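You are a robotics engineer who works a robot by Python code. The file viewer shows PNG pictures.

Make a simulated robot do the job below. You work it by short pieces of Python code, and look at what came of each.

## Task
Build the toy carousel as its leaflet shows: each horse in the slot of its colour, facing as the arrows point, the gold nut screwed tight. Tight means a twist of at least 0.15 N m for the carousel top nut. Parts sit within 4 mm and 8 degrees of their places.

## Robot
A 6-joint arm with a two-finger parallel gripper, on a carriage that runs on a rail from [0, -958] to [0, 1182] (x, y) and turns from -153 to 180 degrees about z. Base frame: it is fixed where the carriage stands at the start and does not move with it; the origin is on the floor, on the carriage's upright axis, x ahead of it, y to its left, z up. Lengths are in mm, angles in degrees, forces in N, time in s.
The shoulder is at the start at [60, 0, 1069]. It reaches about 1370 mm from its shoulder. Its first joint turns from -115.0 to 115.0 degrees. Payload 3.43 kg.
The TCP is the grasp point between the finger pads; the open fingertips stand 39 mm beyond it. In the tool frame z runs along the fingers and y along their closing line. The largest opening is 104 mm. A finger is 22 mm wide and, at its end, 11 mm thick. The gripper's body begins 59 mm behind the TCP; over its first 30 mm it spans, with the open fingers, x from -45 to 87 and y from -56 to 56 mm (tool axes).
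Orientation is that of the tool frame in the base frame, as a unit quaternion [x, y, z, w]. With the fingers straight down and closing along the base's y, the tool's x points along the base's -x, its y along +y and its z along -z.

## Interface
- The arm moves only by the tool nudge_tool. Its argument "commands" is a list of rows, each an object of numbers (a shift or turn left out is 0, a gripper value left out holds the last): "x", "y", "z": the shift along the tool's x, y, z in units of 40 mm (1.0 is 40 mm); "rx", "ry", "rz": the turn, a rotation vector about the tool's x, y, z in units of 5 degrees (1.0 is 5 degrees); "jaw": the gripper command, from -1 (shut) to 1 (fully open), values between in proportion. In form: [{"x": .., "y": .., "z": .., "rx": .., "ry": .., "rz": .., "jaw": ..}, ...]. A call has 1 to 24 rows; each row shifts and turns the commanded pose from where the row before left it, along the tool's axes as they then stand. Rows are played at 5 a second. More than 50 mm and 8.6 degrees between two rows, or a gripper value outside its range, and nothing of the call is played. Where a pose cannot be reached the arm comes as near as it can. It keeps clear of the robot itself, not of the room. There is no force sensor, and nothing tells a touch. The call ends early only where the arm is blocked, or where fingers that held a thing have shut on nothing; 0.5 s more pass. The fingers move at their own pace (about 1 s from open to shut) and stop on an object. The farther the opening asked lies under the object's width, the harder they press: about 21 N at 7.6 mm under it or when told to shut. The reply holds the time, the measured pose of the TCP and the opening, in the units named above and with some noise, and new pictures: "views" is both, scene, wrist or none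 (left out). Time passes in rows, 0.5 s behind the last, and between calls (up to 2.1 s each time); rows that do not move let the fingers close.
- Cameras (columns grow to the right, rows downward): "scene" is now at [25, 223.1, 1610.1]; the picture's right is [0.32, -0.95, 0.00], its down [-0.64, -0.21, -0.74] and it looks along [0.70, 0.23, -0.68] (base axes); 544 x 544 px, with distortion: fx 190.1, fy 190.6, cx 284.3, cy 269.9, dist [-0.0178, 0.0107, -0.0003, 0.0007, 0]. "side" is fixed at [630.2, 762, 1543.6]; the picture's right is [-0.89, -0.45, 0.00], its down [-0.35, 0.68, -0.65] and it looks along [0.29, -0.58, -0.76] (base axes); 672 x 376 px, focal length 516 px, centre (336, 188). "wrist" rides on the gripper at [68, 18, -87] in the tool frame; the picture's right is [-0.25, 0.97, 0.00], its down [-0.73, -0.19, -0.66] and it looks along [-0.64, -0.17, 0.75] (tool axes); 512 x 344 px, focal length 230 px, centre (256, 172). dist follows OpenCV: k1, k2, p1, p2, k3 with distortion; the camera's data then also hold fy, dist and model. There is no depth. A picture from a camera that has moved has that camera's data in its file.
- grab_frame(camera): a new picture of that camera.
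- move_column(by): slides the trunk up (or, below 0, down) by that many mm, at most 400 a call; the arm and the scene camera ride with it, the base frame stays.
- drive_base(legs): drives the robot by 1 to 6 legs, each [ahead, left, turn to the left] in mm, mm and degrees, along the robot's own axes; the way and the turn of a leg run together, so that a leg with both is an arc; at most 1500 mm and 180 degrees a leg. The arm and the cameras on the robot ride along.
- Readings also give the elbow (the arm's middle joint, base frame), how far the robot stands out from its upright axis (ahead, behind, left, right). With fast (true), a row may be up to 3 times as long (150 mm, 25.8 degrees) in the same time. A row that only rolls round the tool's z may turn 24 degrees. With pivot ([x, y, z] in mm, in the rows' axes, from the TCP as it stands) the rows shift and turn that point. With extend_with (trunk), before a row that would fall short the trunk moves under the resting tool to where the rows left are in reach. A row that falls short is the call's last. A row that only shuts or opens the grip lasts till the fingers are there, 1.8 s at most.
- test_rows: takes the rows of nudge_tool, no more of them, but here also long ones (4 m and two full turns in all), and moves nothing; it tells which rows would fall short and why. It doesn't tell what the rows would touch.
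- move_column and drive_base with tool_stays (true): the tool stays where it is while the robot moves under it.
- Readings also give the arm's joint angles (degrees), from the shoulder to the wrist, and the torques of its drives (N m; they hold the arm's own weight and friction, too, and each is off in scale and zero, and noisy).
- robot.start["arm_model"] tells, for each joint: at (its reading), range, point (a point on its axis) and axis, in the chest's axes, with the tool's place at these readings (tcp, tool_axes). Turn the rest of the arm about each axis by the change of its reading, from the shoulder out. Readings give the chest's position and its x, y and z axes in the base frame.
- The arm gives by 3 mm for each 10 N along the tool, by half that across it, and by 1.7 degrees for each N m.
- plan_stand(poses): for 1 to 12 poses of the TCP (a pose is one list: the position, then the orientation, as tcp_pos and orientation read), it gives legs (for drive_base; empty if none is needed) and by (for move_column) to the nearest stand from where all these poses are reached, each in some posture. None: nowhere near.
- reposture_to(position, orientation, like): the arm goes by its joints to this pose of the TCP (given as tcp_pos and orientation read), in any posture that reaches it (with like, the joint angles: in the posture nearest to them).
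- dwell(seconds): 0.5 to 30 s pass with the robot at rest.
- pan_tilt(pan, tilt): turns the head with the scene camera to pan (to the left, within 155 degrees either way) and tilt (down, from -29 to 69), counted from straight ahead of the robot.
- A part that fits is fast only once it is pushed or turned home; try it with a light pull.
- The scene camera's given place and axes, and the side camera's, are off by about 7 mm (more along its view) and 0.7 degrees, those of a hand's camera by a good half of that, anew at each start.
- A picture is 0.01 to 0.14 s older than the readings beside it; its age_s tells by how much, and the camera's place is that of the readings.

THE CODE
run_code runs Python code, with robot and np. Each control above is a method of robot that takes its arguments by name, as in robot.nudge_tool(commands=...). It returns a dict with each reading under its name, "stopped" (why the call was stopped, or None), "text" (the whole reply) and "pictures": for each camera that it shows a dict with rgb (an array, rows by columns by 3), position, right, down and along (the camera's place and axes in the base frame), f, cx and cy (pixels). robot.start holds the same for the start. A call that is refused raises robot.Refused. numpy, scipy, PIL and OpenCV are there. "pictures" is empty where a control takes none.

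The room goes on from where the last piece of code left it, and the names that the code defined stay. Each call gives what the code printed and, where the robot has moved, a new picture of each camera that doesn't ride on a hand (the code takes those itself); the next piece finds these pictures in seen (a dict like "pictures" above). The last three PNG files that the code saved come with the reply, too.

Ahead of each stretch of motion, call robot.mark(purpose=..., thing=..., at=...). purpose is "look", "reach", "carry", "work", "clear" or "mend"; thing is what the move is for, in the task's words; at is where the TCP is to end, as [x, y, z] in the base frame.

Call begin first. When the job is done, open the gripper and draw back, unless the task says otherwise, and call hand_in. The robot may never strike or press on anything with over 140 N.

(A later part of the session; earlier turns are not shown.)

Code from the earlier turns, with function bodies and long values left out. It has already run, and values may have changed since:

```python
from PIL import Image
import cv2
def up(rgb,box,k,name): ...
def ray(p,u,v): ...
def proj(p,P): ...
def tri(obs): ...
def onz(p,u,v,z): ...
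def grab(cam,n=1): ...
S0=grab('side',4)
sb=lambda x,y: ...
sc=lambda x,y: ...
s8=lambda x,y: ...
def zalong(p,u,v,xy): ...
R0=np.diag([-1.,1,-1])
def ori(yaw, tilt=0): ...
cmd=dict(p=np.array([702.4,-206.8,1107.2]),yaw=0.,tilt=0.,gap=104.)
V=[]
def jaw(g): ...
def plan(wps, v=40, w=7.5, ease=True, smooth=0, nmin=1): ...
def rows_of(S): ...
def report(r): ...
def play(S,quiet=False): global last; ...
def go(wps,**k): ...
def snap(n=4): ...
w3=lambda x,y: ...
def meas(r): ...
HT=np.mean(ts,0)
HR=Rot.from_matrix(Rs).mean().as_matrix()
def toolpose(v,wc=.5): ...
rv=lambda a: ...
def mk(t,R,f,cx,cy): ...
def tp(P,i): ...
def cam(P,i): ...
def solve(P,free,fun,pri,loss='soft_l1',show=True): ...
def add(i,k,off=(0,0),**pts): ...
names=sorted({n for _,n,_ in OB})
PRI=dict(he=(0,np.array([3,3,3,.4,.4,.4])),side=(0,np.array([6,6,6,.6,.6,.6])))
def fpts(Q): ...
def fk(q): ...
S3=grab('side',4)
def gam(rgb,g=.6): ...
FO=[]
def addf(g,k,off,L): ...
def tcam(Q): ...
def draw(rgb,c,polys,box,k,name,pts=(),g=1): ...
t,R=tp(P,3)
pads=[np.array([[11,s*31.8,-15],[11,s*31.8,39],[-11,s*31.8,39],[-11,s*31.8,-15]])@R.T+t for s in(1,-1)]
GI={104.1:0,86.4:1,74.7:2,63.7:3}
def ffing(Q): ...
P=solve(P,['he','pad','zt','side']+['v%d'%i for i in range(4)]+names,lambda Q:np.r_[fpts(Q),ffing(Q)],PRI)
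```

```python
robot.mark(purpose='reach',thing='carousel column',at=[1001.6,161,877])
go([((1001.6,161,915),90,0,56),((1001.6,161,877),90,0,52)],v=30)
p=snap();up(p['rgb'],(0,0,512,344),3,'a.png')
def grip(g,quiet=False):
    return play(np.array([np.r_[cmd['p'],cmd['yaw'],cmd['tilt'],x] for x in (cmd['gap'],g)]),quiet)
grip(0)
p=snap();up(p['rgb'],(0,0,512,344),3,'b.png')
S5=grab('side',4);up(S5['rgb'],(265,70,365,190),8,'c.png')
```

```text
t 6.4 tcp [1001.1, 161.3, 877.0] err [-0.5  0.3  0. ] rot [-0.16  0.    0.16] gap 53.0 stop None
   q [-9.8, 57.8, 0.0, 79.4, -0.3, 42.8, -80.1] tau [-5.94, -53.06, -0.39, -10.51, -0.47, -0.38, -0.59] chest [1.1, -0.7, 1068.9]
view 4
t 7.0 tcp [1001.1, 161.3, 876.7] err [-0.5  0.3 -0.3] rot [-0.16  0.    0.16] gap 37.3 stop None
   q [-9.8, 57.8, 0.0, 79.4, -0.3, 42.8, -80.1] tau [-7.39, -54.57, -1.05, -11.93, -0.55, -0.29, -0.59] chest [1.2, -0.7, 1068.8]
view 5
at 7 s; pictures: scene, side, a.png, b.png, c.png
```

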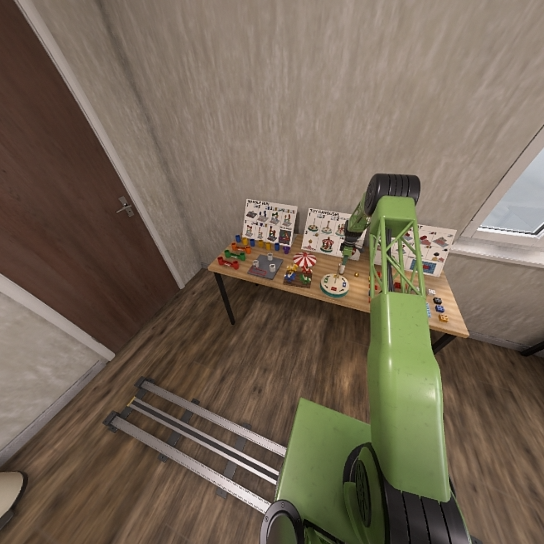

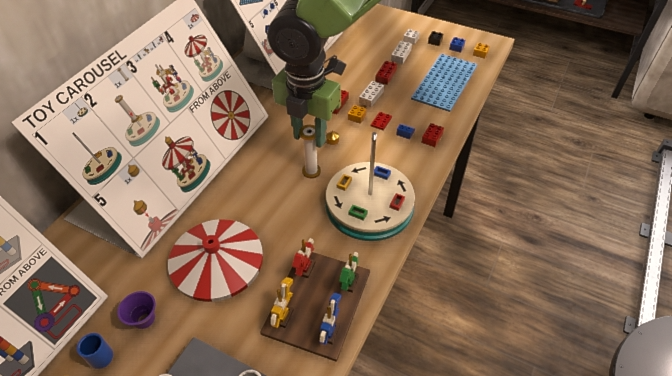

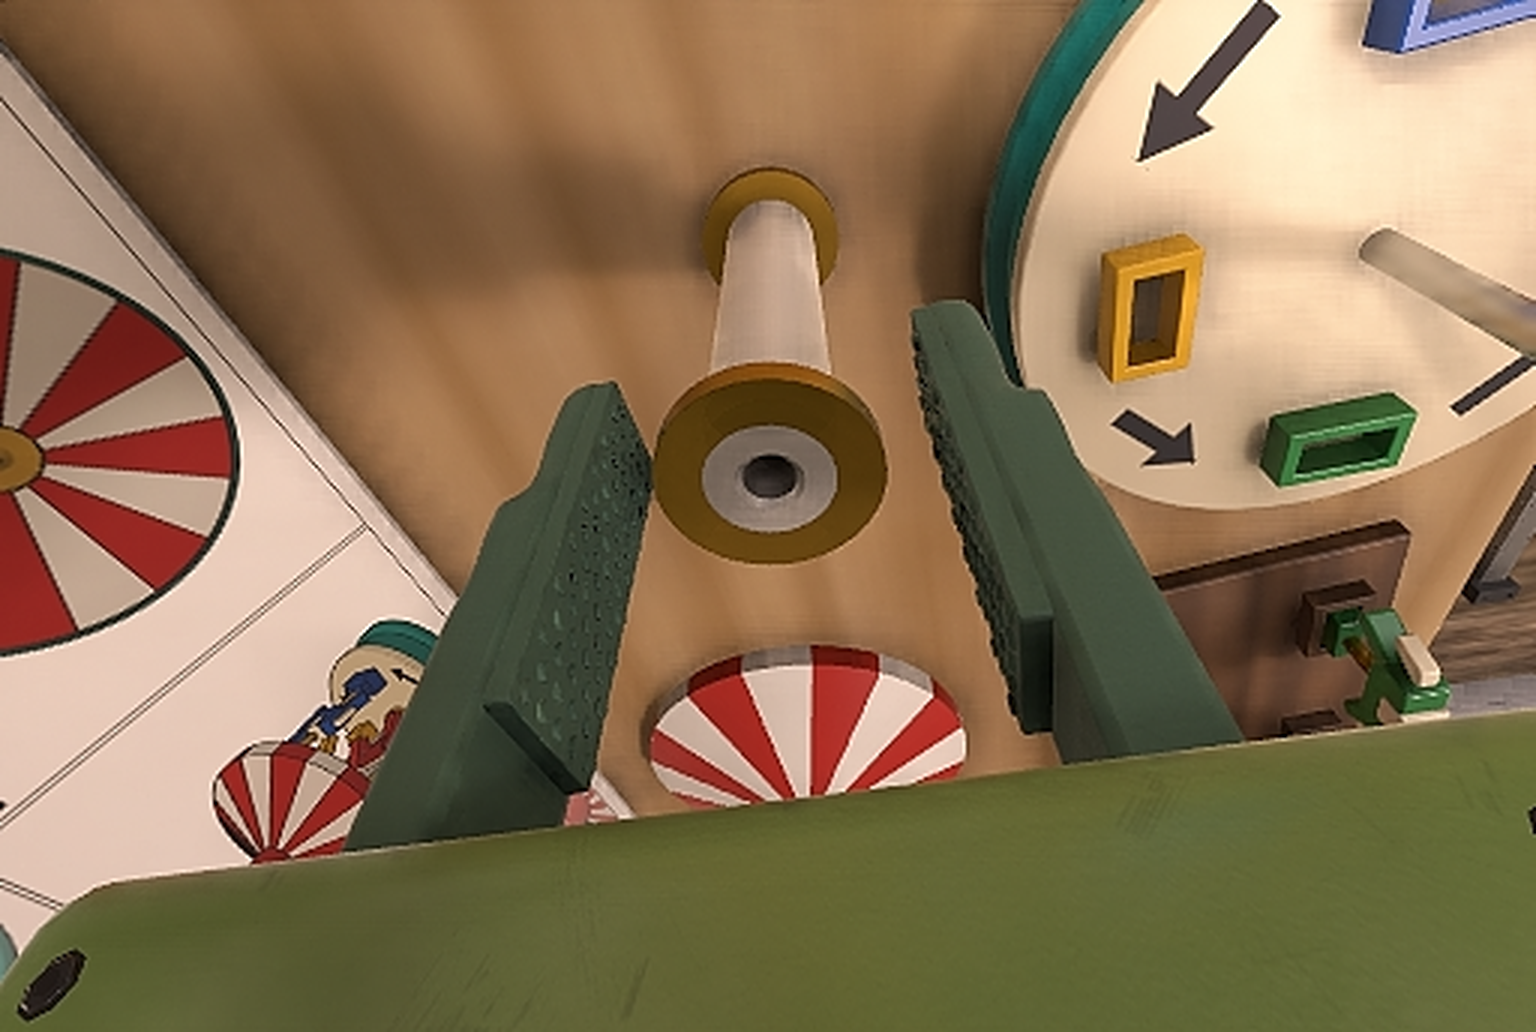

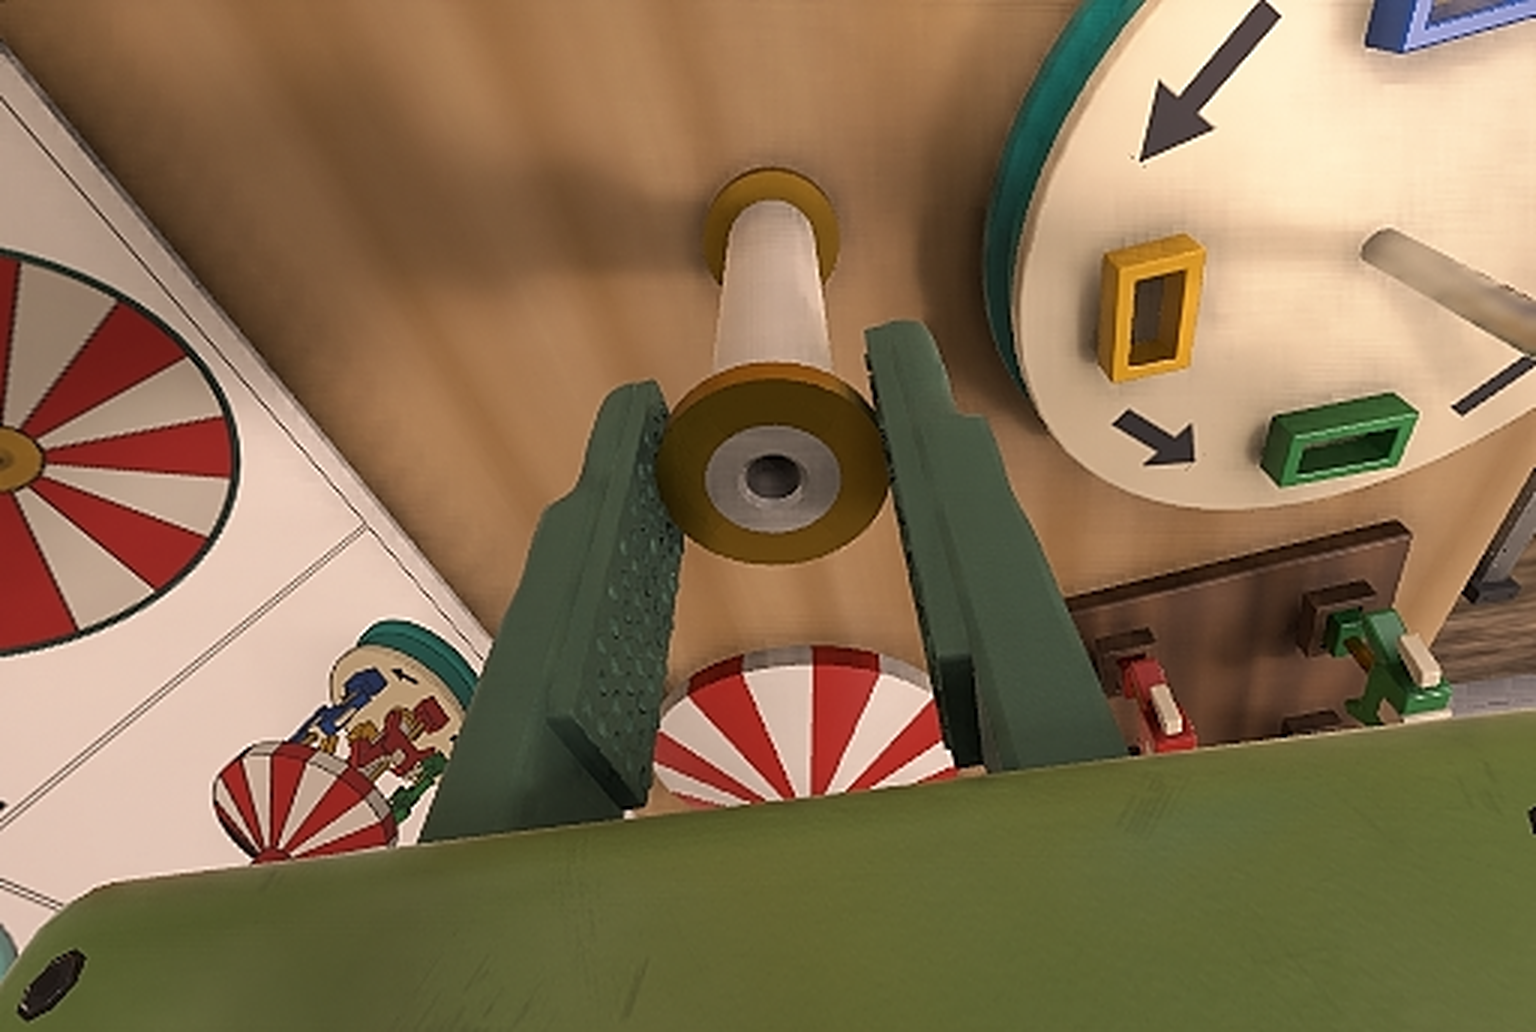

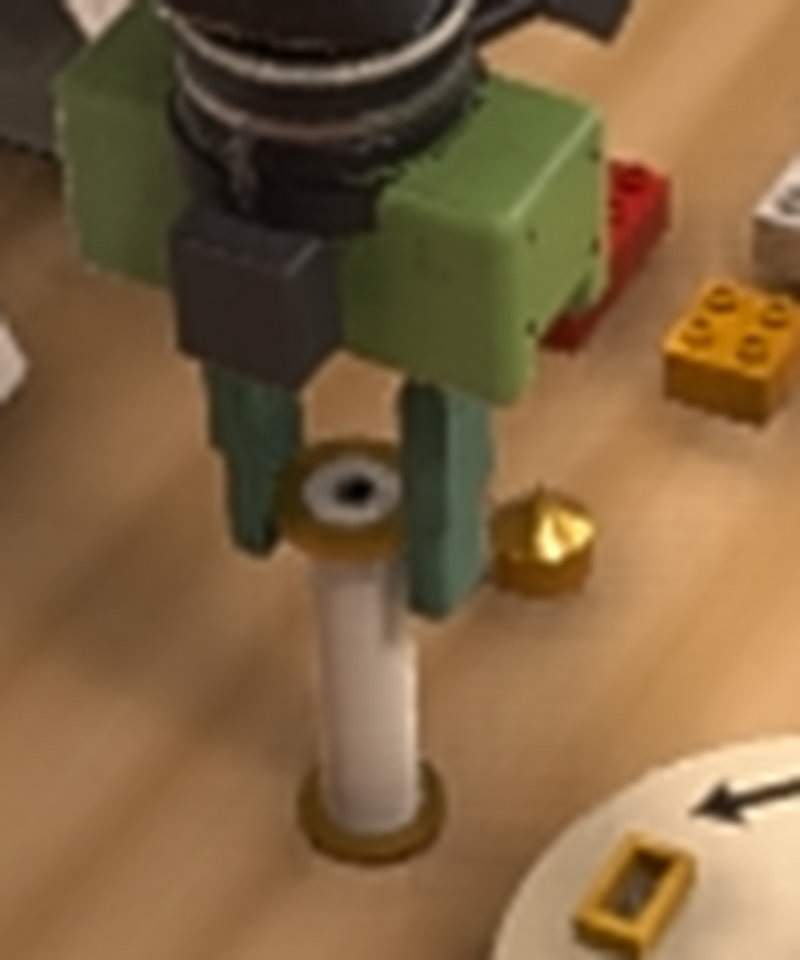

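```python
c=cam(P,4)
C=np.array([858.8,186.3])
A=np.array([onz(c,x/3,y/3,796.5)[:2]-C for x,y in [(1139,162),(1158,80),(1177,97),(1263,1),(1280,16),(1197,113),(1216,129)]])
print(A@rv([0,0,-45])[:2,:2])
for L in ([(1113,267),(1204,248),(1184,370),(1113,383)],[(1137,277),(1187,267),(1172,360),(1129,369)],[(1279,437),(1418,410),(1397,466),(1275,488)],[(1299,447),(1399,427),(1386,458),(1293,476)]):
    print(np.array([onz(c,x/3,y/3,805)[:2]-C for x,y in L]).ravel())
robot.mark(purpose='carry',thing='carousel column',at=[858.8,186.3,911])
go([((1001,161,930),90,0,0),((950,170,1095),90,0,0),((858.8,186.3,1088),90,0,0)],v=[30,40,35],smooth=.7)
p=snap();up(p['rgb'],(0,0,512,344),3,'a.png')
S6=grab('side',4);up(S6['rgb'],(320,30,440,200),6,'b.png')
```

```text
[[ 63.11  18.51]
 [ 72.17   5.99]
 [ 66.28   6.05]
 [ 65.44 -12.97]
 [ 60.46 -13.16]
 [ 60.21   5.89]
 [ 54.16   5.83]]
[ 65.07 -12.85  45.58 -12.18  46.06  19.41  63.23  18.78]
[59.57 -8.99 48.72 -8.55 49.32 15.65 59.56 15.58]
[ 18.43  47.81 -15.23  47.72 -15.8   66.95  15.76  66.93]
[ 12.39  52.83 -12.11  52.44 -11.94  63.07  11.71  63.45]
t 9.4 tcp [857.6, 186.2, 1085.8] err [-1.2 -0.1 -2.2] rot [-0.16 -0.16  0.16] gap 37.3 stop None
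   q [-13.2, 37.4, 0.0, 96.6, -0.3, 46.0, -76.7] tau [-5.62, -43.77, -1.16, -11.43, -0.4, -0.3, -0.71] chest [1.1, -0.7, 1068.9]
view 6
at 9 s; pictures: scene, side, a.png, b.png
```

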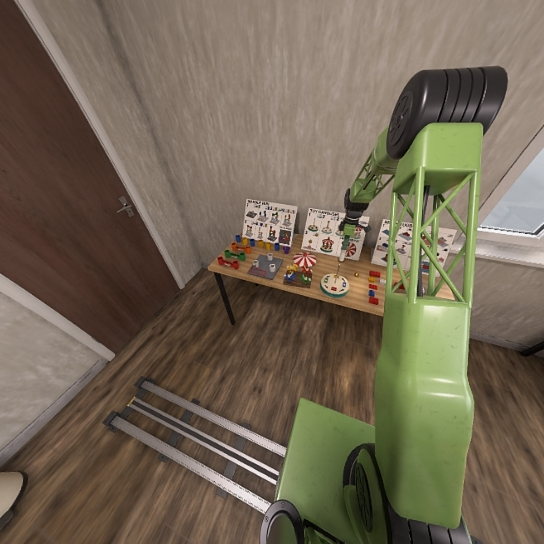

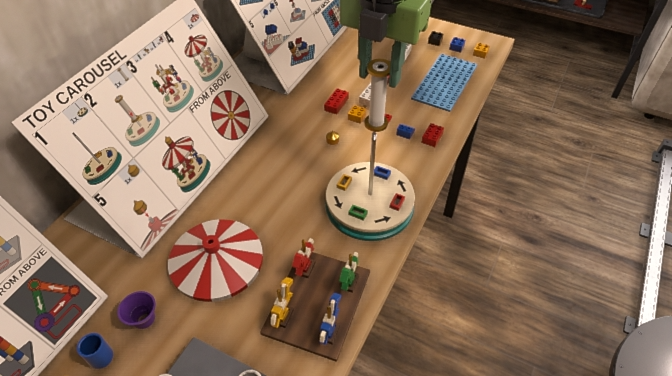

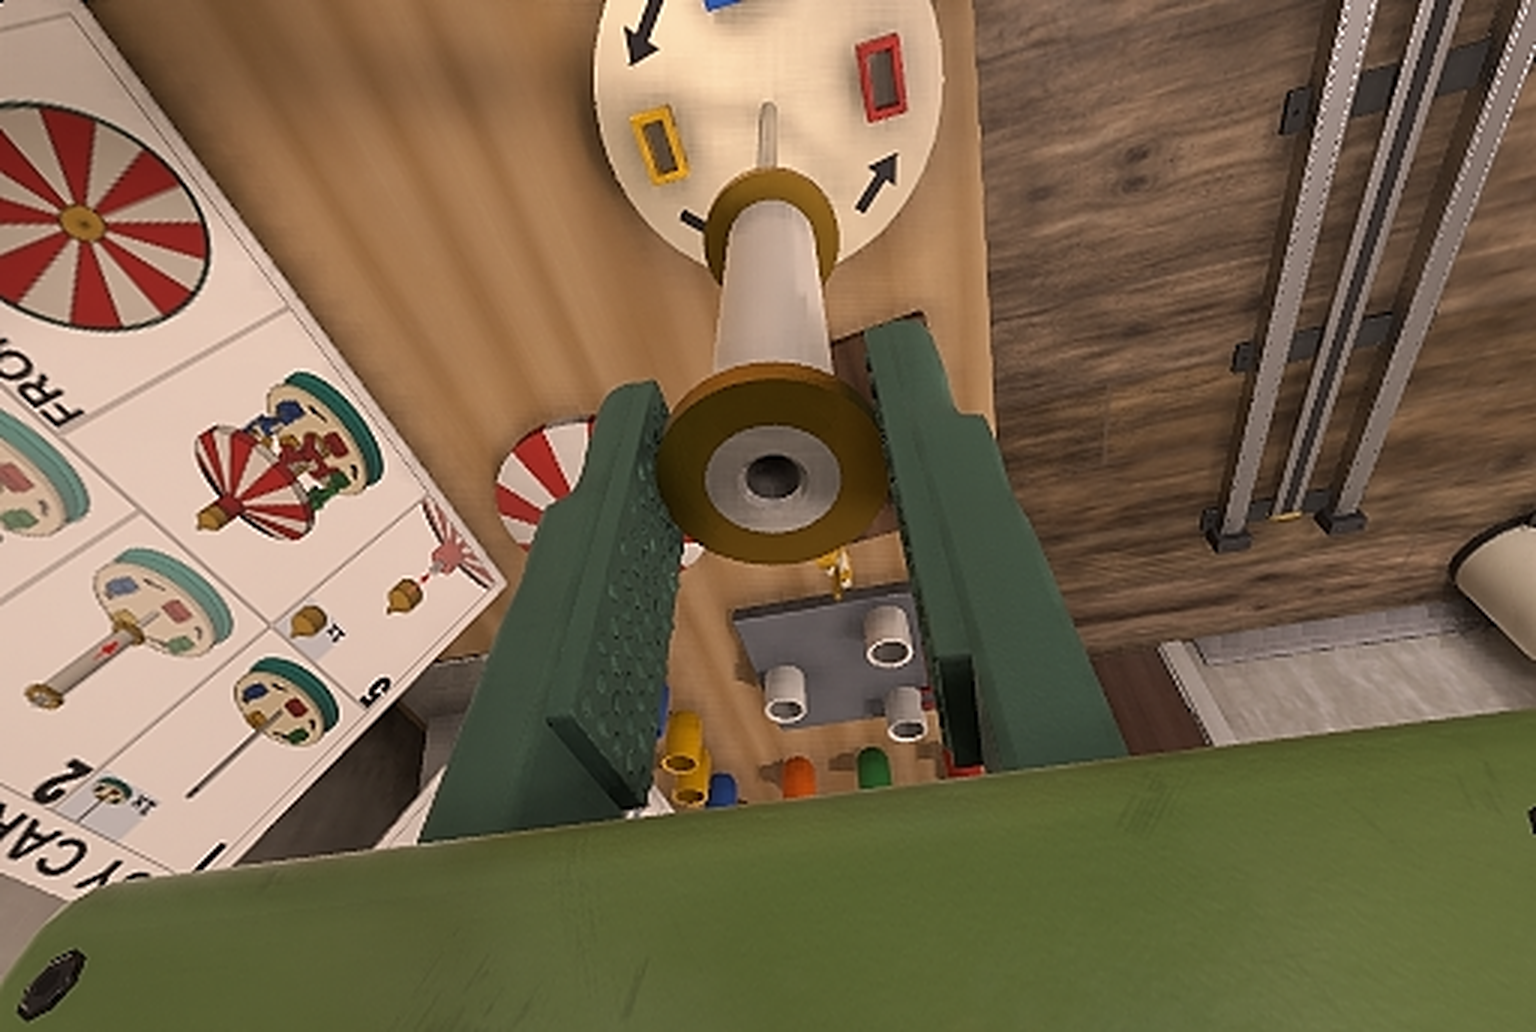

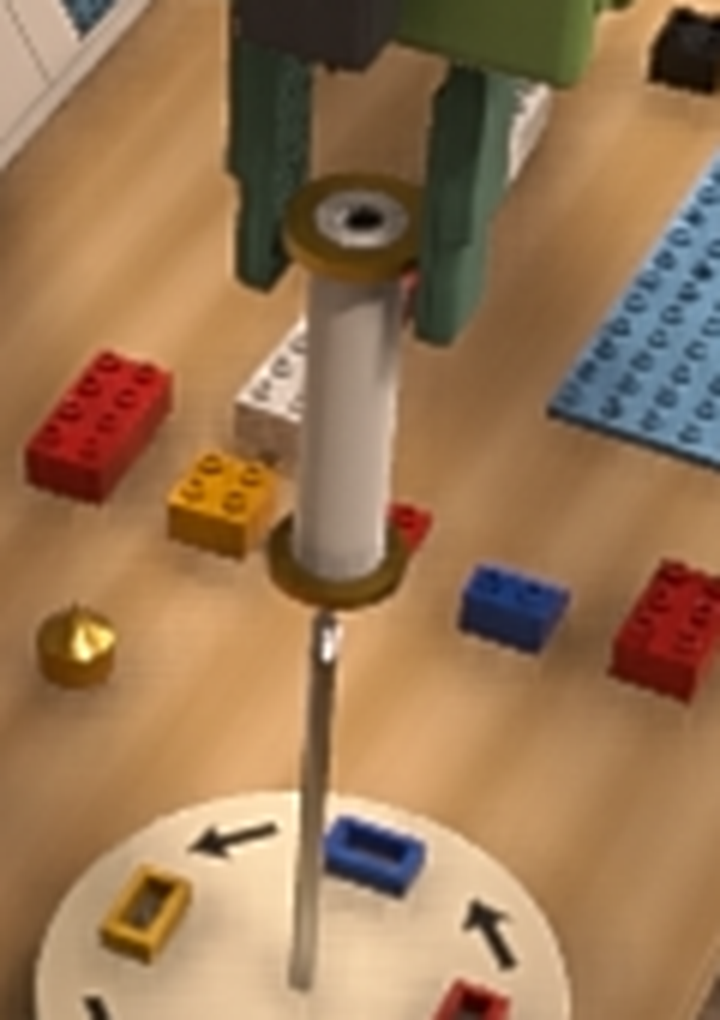

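```python
from scipy.ndimage import map_coordinates,gaussian_filter,gaussian_filter1d
def seg(a,b,n=6,m=.15):
    a=np.array(a,float);b=np.array(b,float);t=np.linspace(m,1-m,n)[:,None]
    return np.stack([a+(b-a)*t,a+(b-a)*(t+.01)],1)
def arc(c,r,a0=0,a1=360,n=24):
    a=np.radians(np.linspace(a0,a1,n,endpoint=(a1-a0)<360))
    f=lambda a:np.array(c,float)+r*np.stack([np.cos(a),np.sin(a),0*a],1)
    return np.stack([f(a),f(a+.01)],1)
def sil(o,r,z0,z1,n=10):
    az=np.arctan2(o[1],o[0]);b=np.arccos(min(1,r/np.hypot(o[0],o[1])))
    return [seg([r*np.cos(az+s*b),r*np.sin(az+s*b),z0],[r*np.cos(az+s*b),r*np.sin(az+s*b),z1],n,0.02) for s in(1,-1)]
RZ=lambda a:np.array([[np.cos(np.radians(a)),-np.sin(np.radians(a)),0],[np.sin(np.radians(a)),np.cos(np.radians(a)),0],[0,0,1]])
def slot_edges(o,a,b,h,ai,bi,inner=True):
    # local: x across (b), y along (a); o = camera (fixed for visibility)
    E=[]
    for s in(1,-1):
        z=0 if s*o[0]>b else h;E.append(seg([s*b,-a,z],[s*b,a,z],6))
        z=0 if s*o[1]>a else h;E.append(seg([-b,s*a,z],[b,s*a,z],4,.2))
        if inner: E+= [seg([s*bi,-ai,h],[s*bi,ai,h],5),seg([-bi,s*ai,h],[bi,s*ai,h],3,.3)]
    return np.concatenate(E)
def m_base(Q,o,key='base',rod=True):
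    t=Q[key][:3];R=RZ(Q[key][3]);ol=R.T@(o-t);E=[]
    ra,l1,l2,l3,w1,w2=Q['arrow'];rs,a,b,h,ai,bi=Q['slot']
    Ar=np.concatenate([seg([ra+s*w1,l1,0],[ra+s*w1,l2,0],4,.2) for s in(1,-1)]+[seg([ra+s*w2,l2,0],[ra,l3,0],4,.25) for s in(1,-1)]+[seg([ra-w1,l1,0],[ra+w1,l1,0],2,.4)])
    for k in range(4):
        E.append(Ar@RZ(45+90*k).T)
        E.append((slot_edges(RZ(90*k).T@ol-[rs,0,0],a,b,h,ai,bi)+[rs,0,0])@RZ(90*k).T)
    if rod: E+=sil(ol,Q['rod'][0],5,130,14)
    return np.concatenate(E)@R.T+t
def col_local(Q,ol):
    r1,r2,r3,H,t1,t3,r4=Q['cdim'];az=np.degrees(np.arctan2(ol[1],ol[0]))
    return np.concatenate([arc([0,0,H],r2),arc([0,0,H],r1,az+110,az+250,12),arc([0,0,H-t1],r1,az-55,az+55,10),arc([0,0,0],r3,az-75,az+75,14),arc([0,0,t3],r4,az-70,az+70,12)]+sil(ol,r4,10,55,8))
def m_col(Q,o):
    t=Q['col'];return col_local(Q,o-t)+t
def held(Q,i,key):
    t,R=tp(Q,i);return t+R@Q[key][:3],R@R0@rv(Q[key][3:])
def m_colh(i):
    def f(Q,o):
        t,R=held(Q,i,'colh');return col_local(Q,R.T@(o-t))@R.T+t
    return f
def boxpts(x,y,z): return np.array([[a,b,c] for a in x for b in y for c in z],float)
def hulls(c,shape,Hs,dil=3):
    m=np.zeros(shape[:2],np.uint8)
    for H in Hs:
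        H=H[(H-c['position'])@c['along']>5]
        if len(H)>2: cv2.fillConvexPoly(m,cv2.convexHull(np.round(np.clip(proj(c,H),-5000,5000)).astype(np.int32)),1)
    return cv2.dilate(m,np.ones((2*dil+1,2*dil+1),np.uint8)) if dil else m
def fingers(g):
    zt=20+.182*g;H=[]
    for s in(1,-1): H+=[boxpts([-11,11],[s*g/2,s*(g/2+11)],[zt,zt-75]),boxpts([-11,11],[s*g/2,s*(g/2+16)],[zt-27,zt-80])]
    return H
def wmask(i,Hs=()):
    m=hulls(tcam(P),(344,512),fingers(V[i]['r']['finger_gap']),2)|hulls(cam(P,i),(344,512),Hs,2)
    cv2.fillConvexPoly(m,np.array([[0,293],[512,232],[512,344],[0,344]]),1);return m
def cylpts(c,r,z0,z1): return np.concatenate([arc([c[0],c[1],z],r)[:,0] for z in(z0,z1)])
def colhull(c): return [cylpts(c,17,c[2],c[2]+4),cylpts(c,11,c[2],c[2]+110),cylpts(c,19,c[2]+105,c[2]+110)]
def measure(Q,e,rng=2.5,thr=5):
    c=cam(Q,e['i']);e['o']=c['position'];E=e['m'](Q,e['o']);u=proj(c,E[:,0]);tn=proj(c,E[:,1])-u;tn/=np.linalg.norm(tn,axis=1)[:,None]+1e-12;n=np.stack([-tn[:,1],tn[:,0]],1)
    im=e['rgb'].astype(float);s=np.arange(-rng-1.5,rng+1.51,.125);h,w=im.shape[:2]
    pr=0
    for tt in(-.8,0,.8):
        X=u[:,None]+n[:,None]*s[None,:,None]+tn[:,None]*tt-.5
        pr=pr+np.stack([map_coordinates(im[...,k],[X[...,1],X[...,0]],order=1,mode='nearest') for k in range(3)],-1)/3
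    g=np.linalg.norm(gaussian_filter1d(pr,4,axis=1,order=1),axis=2)*8
    pk=(g>=np.roll(g,1,1))&(g>=np.roll(g,-1,1))&(np.abs(s)<=rng)
    sc=g*pk*np.exp(-.5*(s/(.6*rng))**2);j=sc.argmax(1)
    ok=(sc.max(1)>0)&(g[np.arange(len(j)),j]>thr*1.7)&(u[:,0]>3)&(u[:,0]<w-3)&(u[:,1]>3)&(u[:,1]<h-3)&((E[:,0]-c['position'])@c['along']>20)
    if e.get('mask') is not None: ok&=e['mask'][np.clip(u[:,1].astype(int),0,h-1),np.clip(u[:,0].astype(int),0,w-1)]==0
    e.update(ok=ok,n=n[ok],u=(u+n*s[j][:,None])[ok])
def fedge(Q,Es): return np.concatenate([((proj(cam(Q,e['i']),e['m'](Q,e['o'])[e['ok'],0])-e['u'])*e['n']).sum(1)/e.get('sig',.4) for e in Es if e['ok'].any()])
def showe(Q,e,box,k,name,g=1):
    E=e['m'](Q,e['o']);d=E[:,1]-E[:,0];d/=np.linalg.norm(d,axis=1)[:,None]
    return draw(e['rgb'],cam(Q,e['i']),list(np.stack([E[:,0]-d*1.2,E[:,0]+d*1.2],1)),box,k,name,e['u'],g)
for i in range(4,7): P['v%d'%i]=np.zeros(6);V[i]['wc']=0.2 if i<6 else 0
P.update(base=np.array([858.6,187,796.5,0]),arrow=np.array([63,-13,6,18.5,2.8,9]),slot=np.array([54.5,16,9,8,12,5.3]),rod=np.array([4.]),col=np.array([1001.6,161,763.]),cdim=np.array([19,11,17,110,4,4,11.]),colh=np.array([0,0,114.,0,0,0]))
PRI['colh']=(np.array([0,0,114.,0,0,0]),np.array([3,.3,10,.5,.5,.01]))
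add(4,3,ct=(770,478),by=(1139,162),yg=(1196,463));add(6,3,by=(632,68),gr=(897,153),bl=(508,583),lc=(84,223))
vs=['v%d'%i for i in(0,1,2,3,4,6)]
P=solve(P,['he','pad','zt','side']+vs+names,lambda Q:np.r_[fpts(Q),ffing(Q)],PRI,show=False)
P['base'][:3]=np.mean([P[k] for k in('by','yg','gr','rb')],0);P['col']=P['ct']-[0,0,110]
print(P['base'],P['col'],P['he'])
ES=[]
for i in (0,1,2,3,4):
    ES.append(dict(i=i,rgb=V[i]['rgb'],m=m_base,mask=wmask(i)));ES.append(dict(i=i,rgb=V[i]['rgb'],m=m_col,mask=wmask(i)))
ES+=[dict(i='s',rgb=S0['rgb'],m=m_base),dict(i='s',rgb=S0['rgb'],m=m_col)]
t,R=tp(P,4);P['colh'][:3]=R.T@(P['col']-t)
ES+=[dict(i=6,rgb=V[6]['rgb'],m=m_base,mask=wmask(6,colhull(held(P,6,'colh')[0]))),dict(i=6,rgb=V[6]['rgb'],m=m_colh(6),mask=wmask(6)),dict(i='s',rgb=S6['rgb'],m=m_colh(6))]
import time;t0=time.time()
for rng in(3,1.5):
    for e in ES: measure(P,e,rng)
    P=solve(P,['he','pad','zt','side','base','arrow','slot','rod','col','cdim','colh']+vs+names,lambda Q:np.r_[fpts(Q),ffing(Q),fedge(Q,ES)],PRI,show=rng<2)
print(time.time()-t0,'col bottom',held(P,6,'colh')[0])
showe(P,ES[8],(300,0,512,180),6,'a.png');showe(P,ES[-1],(340,40,410,150),10,'b.png');showe(P,ES[-2],(200,40,320,200),7,'c.png')
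```

```text
[859.9  187.53 797.47   0.  ] [1001.6   160.94  763.37] [-1.09 -0.52  2.11  0.24  0.    0.12]
he [-0.86 -0.45  1.91  0.26 -0.03  0.11] +- [0.37 0.2  1.64 0.04 0.04 0.07]
pad [10.49 69.51  1.11] +- [0.09 0.43 0.24]
zt [37.61 34.51 32.54 30.28] +- [1.6  1.61 1.61 1.61]
side [-1.01  4.2  -5.51  0.01 -0.59 -0.04] +- [1.3  1.6  1.98 0.09 0.05 0.1 ]
base [860.07 187.33 797.17   0.36] +- [0.23 0.35 1.69 0.08]
arrow [ 63.85 -15.79  82.49  12.83   2.98 -48.88] +- [ 0.1   0.09 86.27  0.99  0.06 64.7 ]
slot [53.85 15.13  9.08 10.37 11.51  5.49] +- [0.07 0.05 0.04 0.11 0.05 0.04]
rod [3.93] +- [0.04]
col [1001.69  160.81  763.35] +- [0.26 0.43 1.72]
cdim [ 18.86  10.94  18.91 111.37   4.96   4.94  12.04] +- [0.06 0.04 0.09 0.29 0.16 0.31 0.05]
colh [ -0.67  -0.18 113.43  -0.12  -0.24  -0.  ] +- [0.38 0.13 1.68 0.06 0.08 0.01]
v0 [ 0.11  0.09 -0.01  0.05 -0.   -0.04] +- [0.32 0.33 0.32 0.05 0.06 0.05]
v1 [-0.    0.02 -0.18  0.02  0.02  0.05] +- [0.28 0.28 0.28 0.05 0.05 0.05]
v2 [ 0.   -0.04 -0.4  -0.    0.01 -0.03] +- [0.24 0.24 0.22 0.05 0.05 0.05]
v3 [ 0.16  0.23 -0.09  0.03 -0.1   0.04] +- [0.22 0.21 0.21 0.05 0.04 0.04]
v4 [-0.15 -0.51  0.01 -0.06  0.02  0.08] +- [0.22 0.22 0.23 0.05 0.05 0.04]
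v6 [-0.11  0.19  0.69  0.06 -0.04 -0.08] +- [0.25 0.28 0.28 0.06 0.05 0.06]
bl [1167.94  480.04  767.25] +- [0.82 1.01 1.9 ]
bp [ 905.24 -139.14  767.01] +- [1.14 0.72 2.58]
br [1165.49   60.43  768.92] +- [1.21 0.78 2.17]
by [916.65 153.93 797.67] +- [0.31 0.44 1.76]
ch [1049.96  421.49  819.68] +- [0.67 0.92 1.81]
ct [1001.63  160.75  873.69] +- [0.33 0.55 1.76]
gr [803.25 220.83 796.99] +- [0.43 0.51 1.79]
lc [1198.19  144.21  823.26] +- [1.18 0.7  2.02]
rb [826.06 131.19 797.67] +- [0.48 0.51 1.9 ]
rt [858.71 186.05 949.35] +- [0.62 0.7  1.81]
tl [1168.78  -25.36  765.25] +- [2.03 0.75 2.69]
yg [893.24 244.11 797.38] +- [0.44 0.62 1.78]
rms 0.7683706242896907
41.48912191390991 col bottom [857.99 186.79 973.06]
at 9 s; pictures: a.png, b.png, c.png
```

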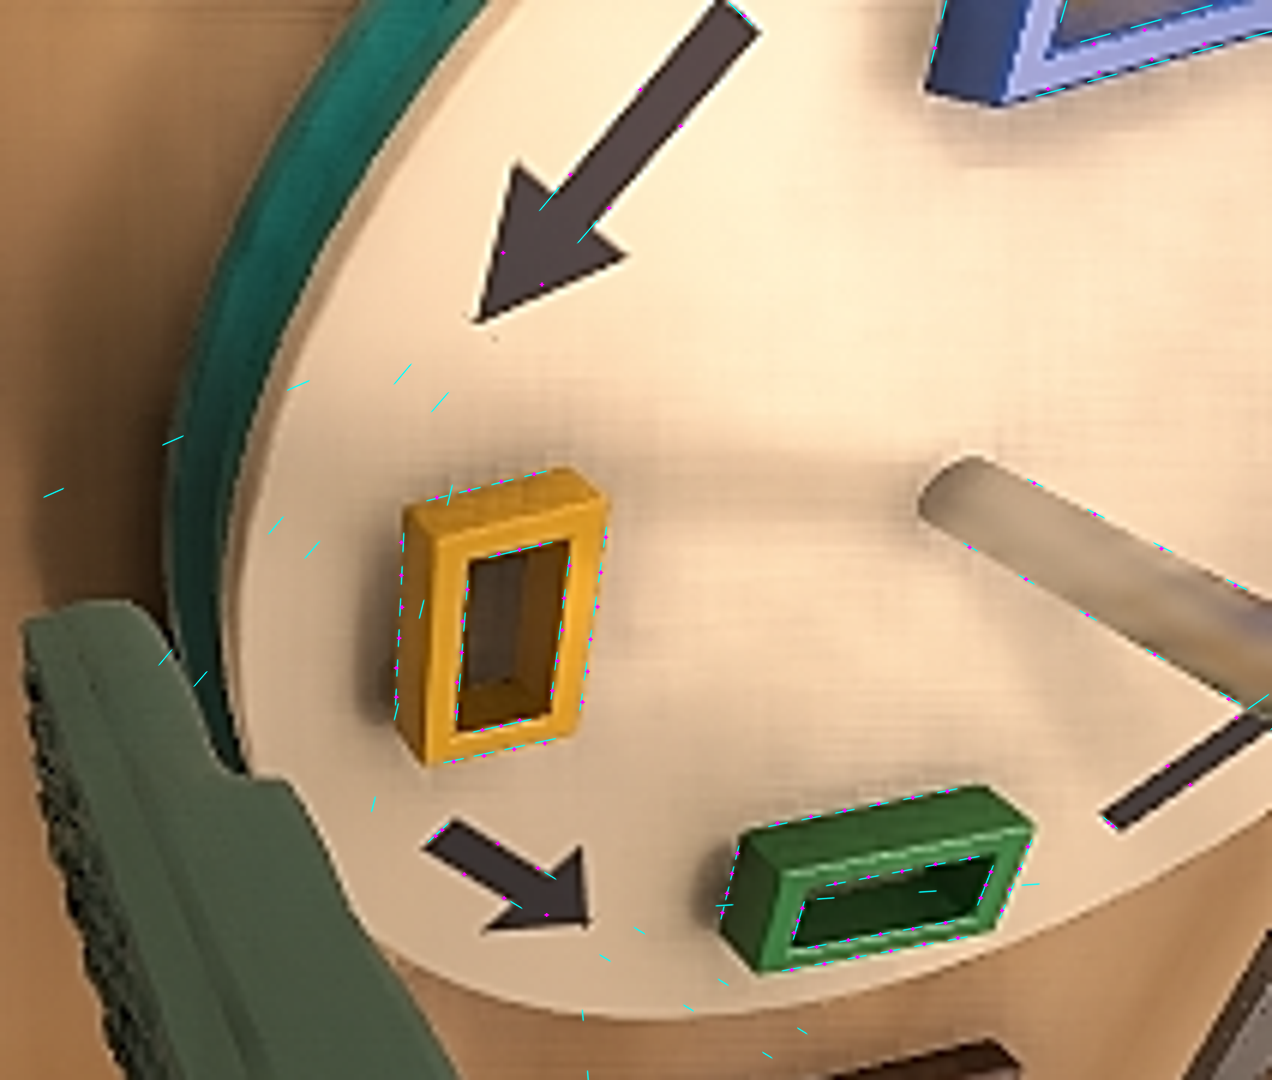

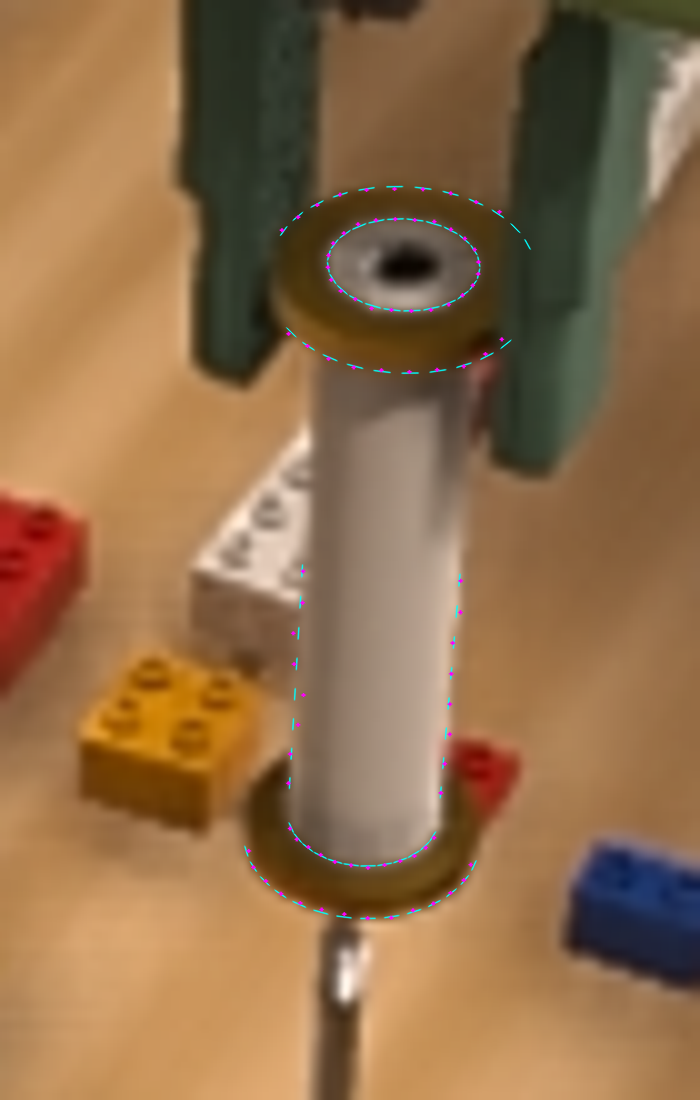

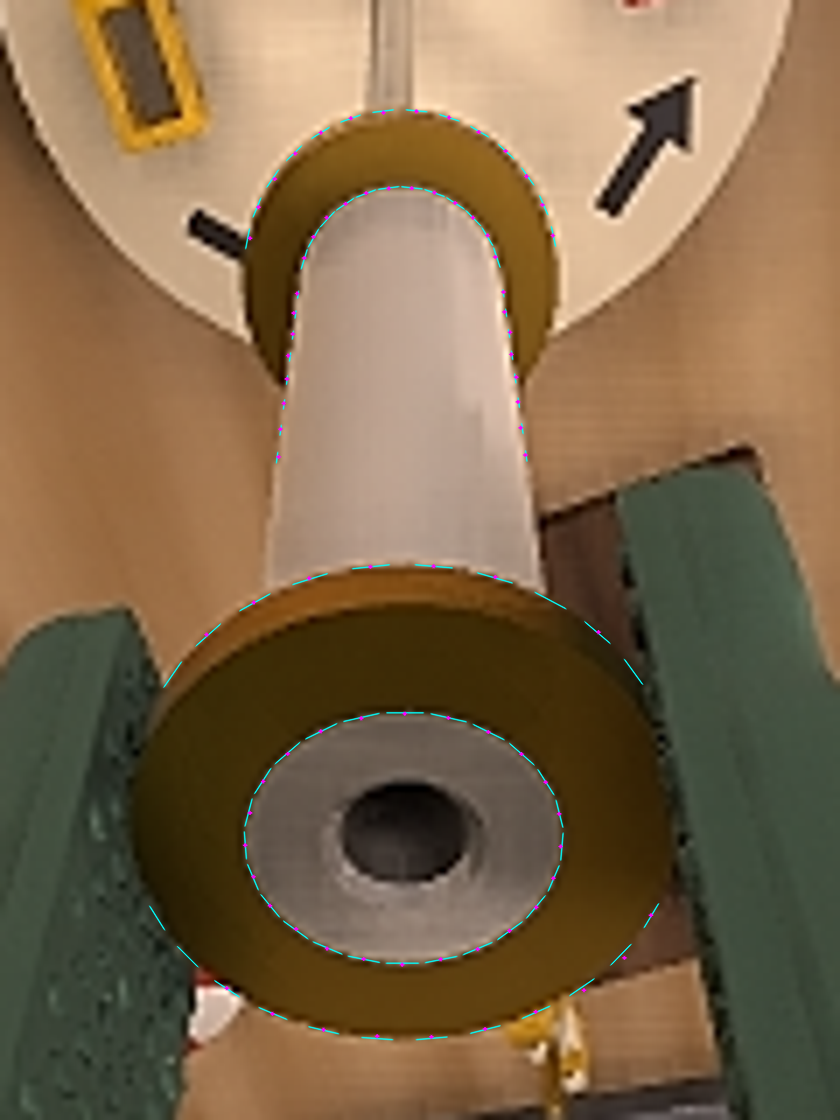

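```python
P['arrow']=np.array([64,-16,3,16,3,9.]);PRI['arrow']=(P['arrow'].copy(),np.array([1,1,.01,1,.5,.5]))
for rng in(2,1.5):
    for e in ES: measure(P,e,rng)
    P=solve(P,['he','pad','zt','side','base','arrow','slot','rod','col','cdim','colh']+vs+names,lambda Q:np.r_[fpts(Q),ffing(Q),fedge(Q,ES)],PRI,show=rng<2)
print('col bottom',held(P,6,'colh')[0])
b=P['base']
L=[arc([b[0],b[1],z],4)[:,0] for z in(950,930,900)]
a=draw(S0['rgb'],cam(P,'s'),L,(360,120,390,170),16,None);b_=draw(V[1]['rgb'],cam(P,1),L,(325,130,365,180),16,None)
Image.fromarray(np.hstack([a,b_])).save('a.png')
```

```text
he [-0.82 -0.43  1.82  0.26 -0.02  0.11] +- [0.37 0.19 1.64 0.04 0.04 0.07]
pad [10.5  69.57  1.14] +- [0.09 0.43 0.24]
zt [37.63 34.54 32.57 30.3 ] +- [1.6  1.61 1.61 1.61]
side [-1.59  4.76 -5.72 -0.03 -0.6  -0.  ] +- [1.26 1.51 1.96 0.09 0.05 0.1 ]
base [860.01 187.33 797.12   0.35] +- [0.23 0.35 1.69 0.08]
arrow [ 63.87 -15.78   3.    15.8    2.91   8.99] +- [0.08 0.09 0.01 0.22 0.04 0.15]
slot [53.82 15.16  9.16 10.36 11.51  5.5 ] +- [0.07 0.05 0.04 0.09 0.06 0.04]
rod [3.93] +- [0.04]
col [1001.7   160.79  763.38] +- [0.26 0.43 1.72]
cdim [ 18.89  10.95  19.   111.28   4.95   4.8   12.06] +- [0.06 0.03 0.09 0.29 0.16 0.31 0.05]
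colh [ -0.68  -0.21 113.39  -0.13  -0.22  -0.  ] +- [0.38 0.13 1.68 0.06 0.08 0.01]
v0 [ 0.12  0.1  -0.02  0.04 -0.01 -0.03] +- [0.32 0.33 0.32 0.05 0.06 0.05]
v1 [-0.01  0.03 -0.18  0.02  0.03  0.04] +- [0.28 0.27 0.28 0.05 0.05 0.05]
v2 [-0.   -0.02 -0.37 -0.01  0.01 -0.03] +- [0.24 0.23 0.22 0.05 0.05 0.05]
v3 [ 0.19  0.23 -0.08  0.02 -0.1   0.03] +- [0.22 0.21 0.21 0.05 0.04 0.04]
v4 [-0.15 -0.56 -0.01 -0.06  0.01  0.08] +- [0.22 0.22 0.23 0.05 0.05 0.04]
v6 [-0.14  0.21  0.69  0.07 -0.03 -0.06] +- [0.25 0.27 0.27 0.06 0.05 0.06]
bl [1168.04  480.22  766.85] +- [0.81 0.99 1.89]
bp [ 905.06 -139.18  767.17] +- [1.14 0.72 2.58]
br [1165.72   60.35  768.66] +- [1.22 0.78 2.17]
by [916.61 153.89 797.61] +- [0.31 0.44 1.76]
ch [1050.01  421.67  819.43] +- [0.65 0.89 1.8 ]
ct [1001.65  160.75  873.6 ] +- [0.33 0.55 1.76]
gr [803.16 220.82 796.91] +- [0.43 0.51 1.79]
lc [1198.58  144.17  822.98] +- [1.16 0.7  2.01]
rb [825.98 131.15 797.68] +- [0.48 0.51 1.9 ]
rt [858.68 186.09 949.31] +- [0.62 0.7  1.81]
tl [1168.58  -25.43  765.44] +- [2.03 0.74 2.69]
yg [893.17 244.12 797.27] +- [0.44 0.62 1.78]
rms 0.6739385330856843
col bottom [857.97 186.84 973.09]
at 9 s; pictures: a.png
```

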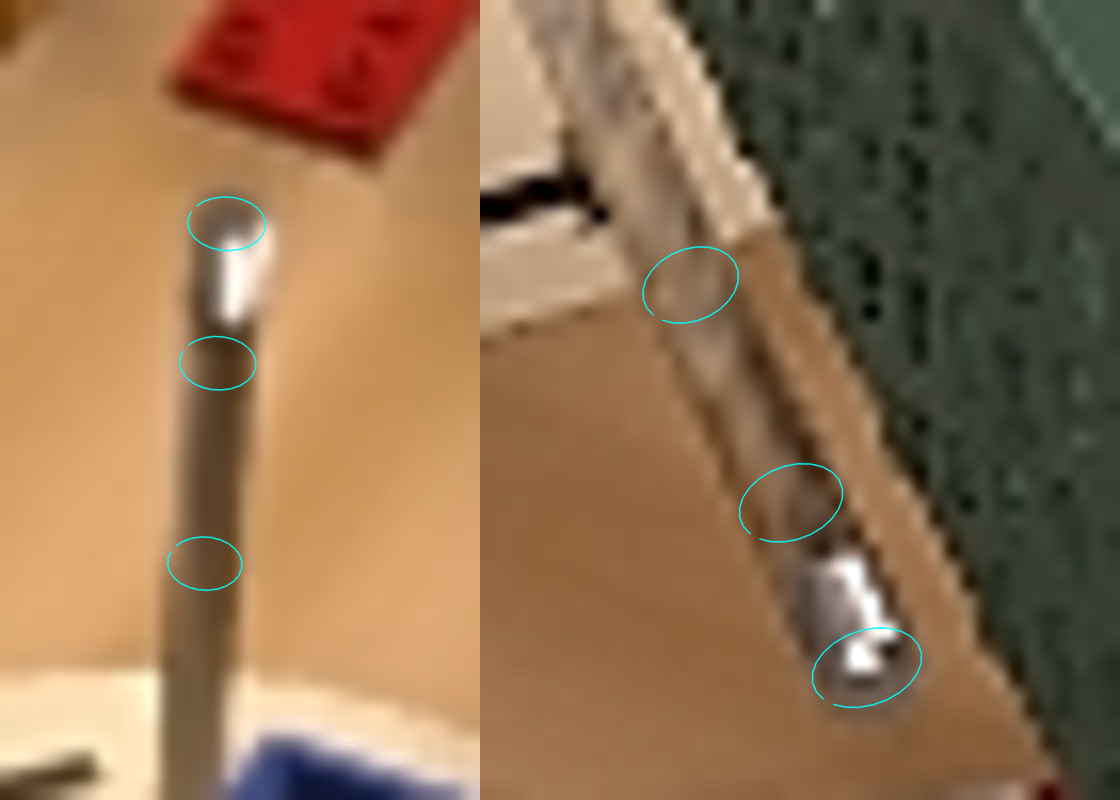

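```python
def rel(d,dyaw=0,dtilt=0,gap=None): return (cmd['p']+np.array(d,float),cmd['yaw']+dyaw,cmd['tilt']+dtilt,cmd['gap'] if gap is None else gap)
def look():
    p=snap();i=len(V)-1;p['wc']=0;P['v%d'%i]=np.zeros(6);PRI['v%d'%i]=(0,np.array([.5,.5,.5,.08,.08,.08]));p['S']=grab('side',4)['rgb'];return i
def fit(Es,free,rngs=(2.5,1.5),show=True):
    global P
    for k,rng in enumerate(rngs):
        for e in Es: measure(P,e,rng)
        P=solve(P,free,lambda Q:fedge(Q,Es),PRI,show=show and k==len(rngs)-1)
def colcheck():
    i=look()
    Es=[dict(i=i,rgb=V[i]['rgb'],m=m_base,mask=wmask(i,colhull(held(P,i,'colh')[0]))),dict(i=i,rgb=V[i]['rgb'],m=m_colh(i),mask=wmask(i)),dict(i='s',rgb=V[i]['S'],m=m_colh(i))]
    fit(Es,['v%d'%i,'colh']);print('col bottom - base',held(P,i,'colh')[0]-P['base'][:3]);V[i]['Es']=Es
    up(V[i]['rgb'],(0,0,512,344),2,'a.png');up(V[i]['S'],(320,50,440,240),5,'b.png')
go([rel([2,.5,-10]),rel([2,.5,-19])],v=10,ease=False)
colcheck()
```

```text
t 10.1 tcp [861.3, 186.6, 1067.9] err [ 0.5 -0.2 -1.1] rot [-0.16  0.    0.16] gap 37.3 stop None
   q [-13.2, 38.6, 0.0, 96.9, -0.3, 44.5, -76.7] tau [-7.16, -44.54, -1.15, -10.61, -0.39, -0.12, -0.86] chest [1.4, -0.7, 1068.9]
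view 7
v7 [-0.51  0.05  0.89 -0.02  0.01  0.01] +- [0.15 0.25 0.22 0.06 0.03 0.06]
colh [ -0.68  -0.22 113.4   -0.14  -0.22   0.  ] +- [0.09 0.07 0.15 0.05 0.06 0.01]
rms 0.5284251813289332
col bottom - base [  1.26  -0.3  158.26]
at 10 s; pictures: scene, side, a.png, b.png
```

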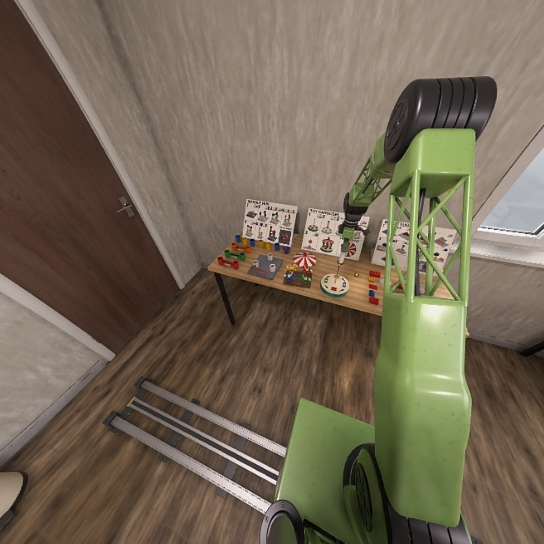

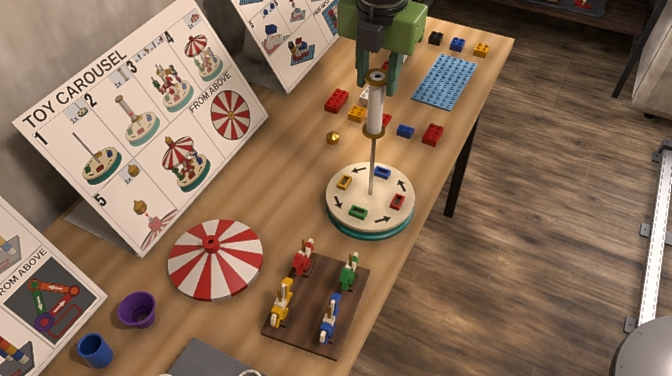

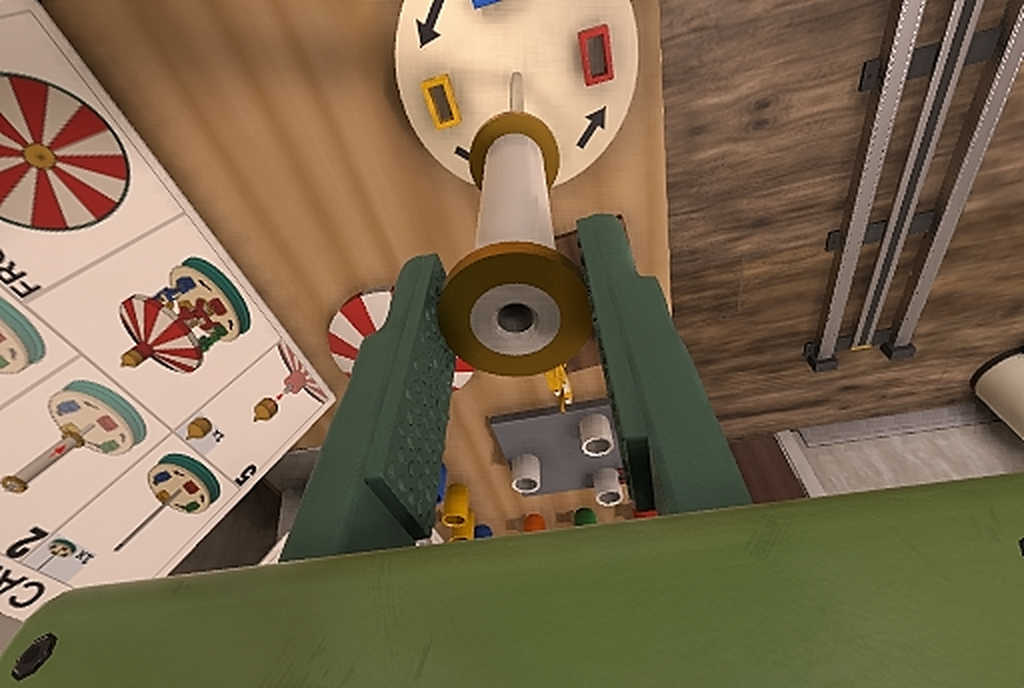

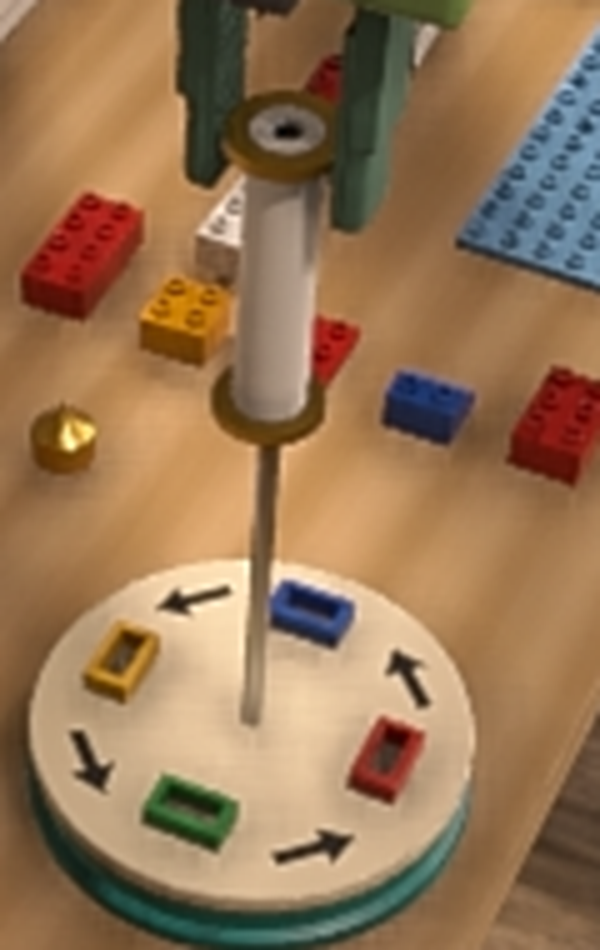

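```python
go([rel([-1.2,.3,-3]),rel([-1.2,.3,-18])],v=[3.3,5],ease=False)
colcheck()
```

```text
t 11.3 tcp [860.2, 186.7, 1050.3] err [ 0.6 -0.4 -0.7] rot [-0.16 -0.16  0.16] gap 37.3 stop None
   q [-13.2, 39.5, 0.0, 97.7, -0.3, 42.8, -76.6] tau [-5.42, -44.45, -0.47, -11.55, -0.52, -0.31, -0.69] chest [1.2, -0.7, 1068.9]
view 8
v8 [-0.73  0.23  0.    0.01  0.05 -0.07] +- [0.15 0.24 0.21 0.06 0.04 0.06]
colh [ -0.75  -0.21 113.51  -0.13  -0.23   0.  ] +- [0.09 0.07 0.15 0.05 0.06 0.01]
rms 0.5509576475593021
col bottom - base [ -0.07   0.22 139.67]
at 11 s; pictures: scene, side, a.png, b.png
```

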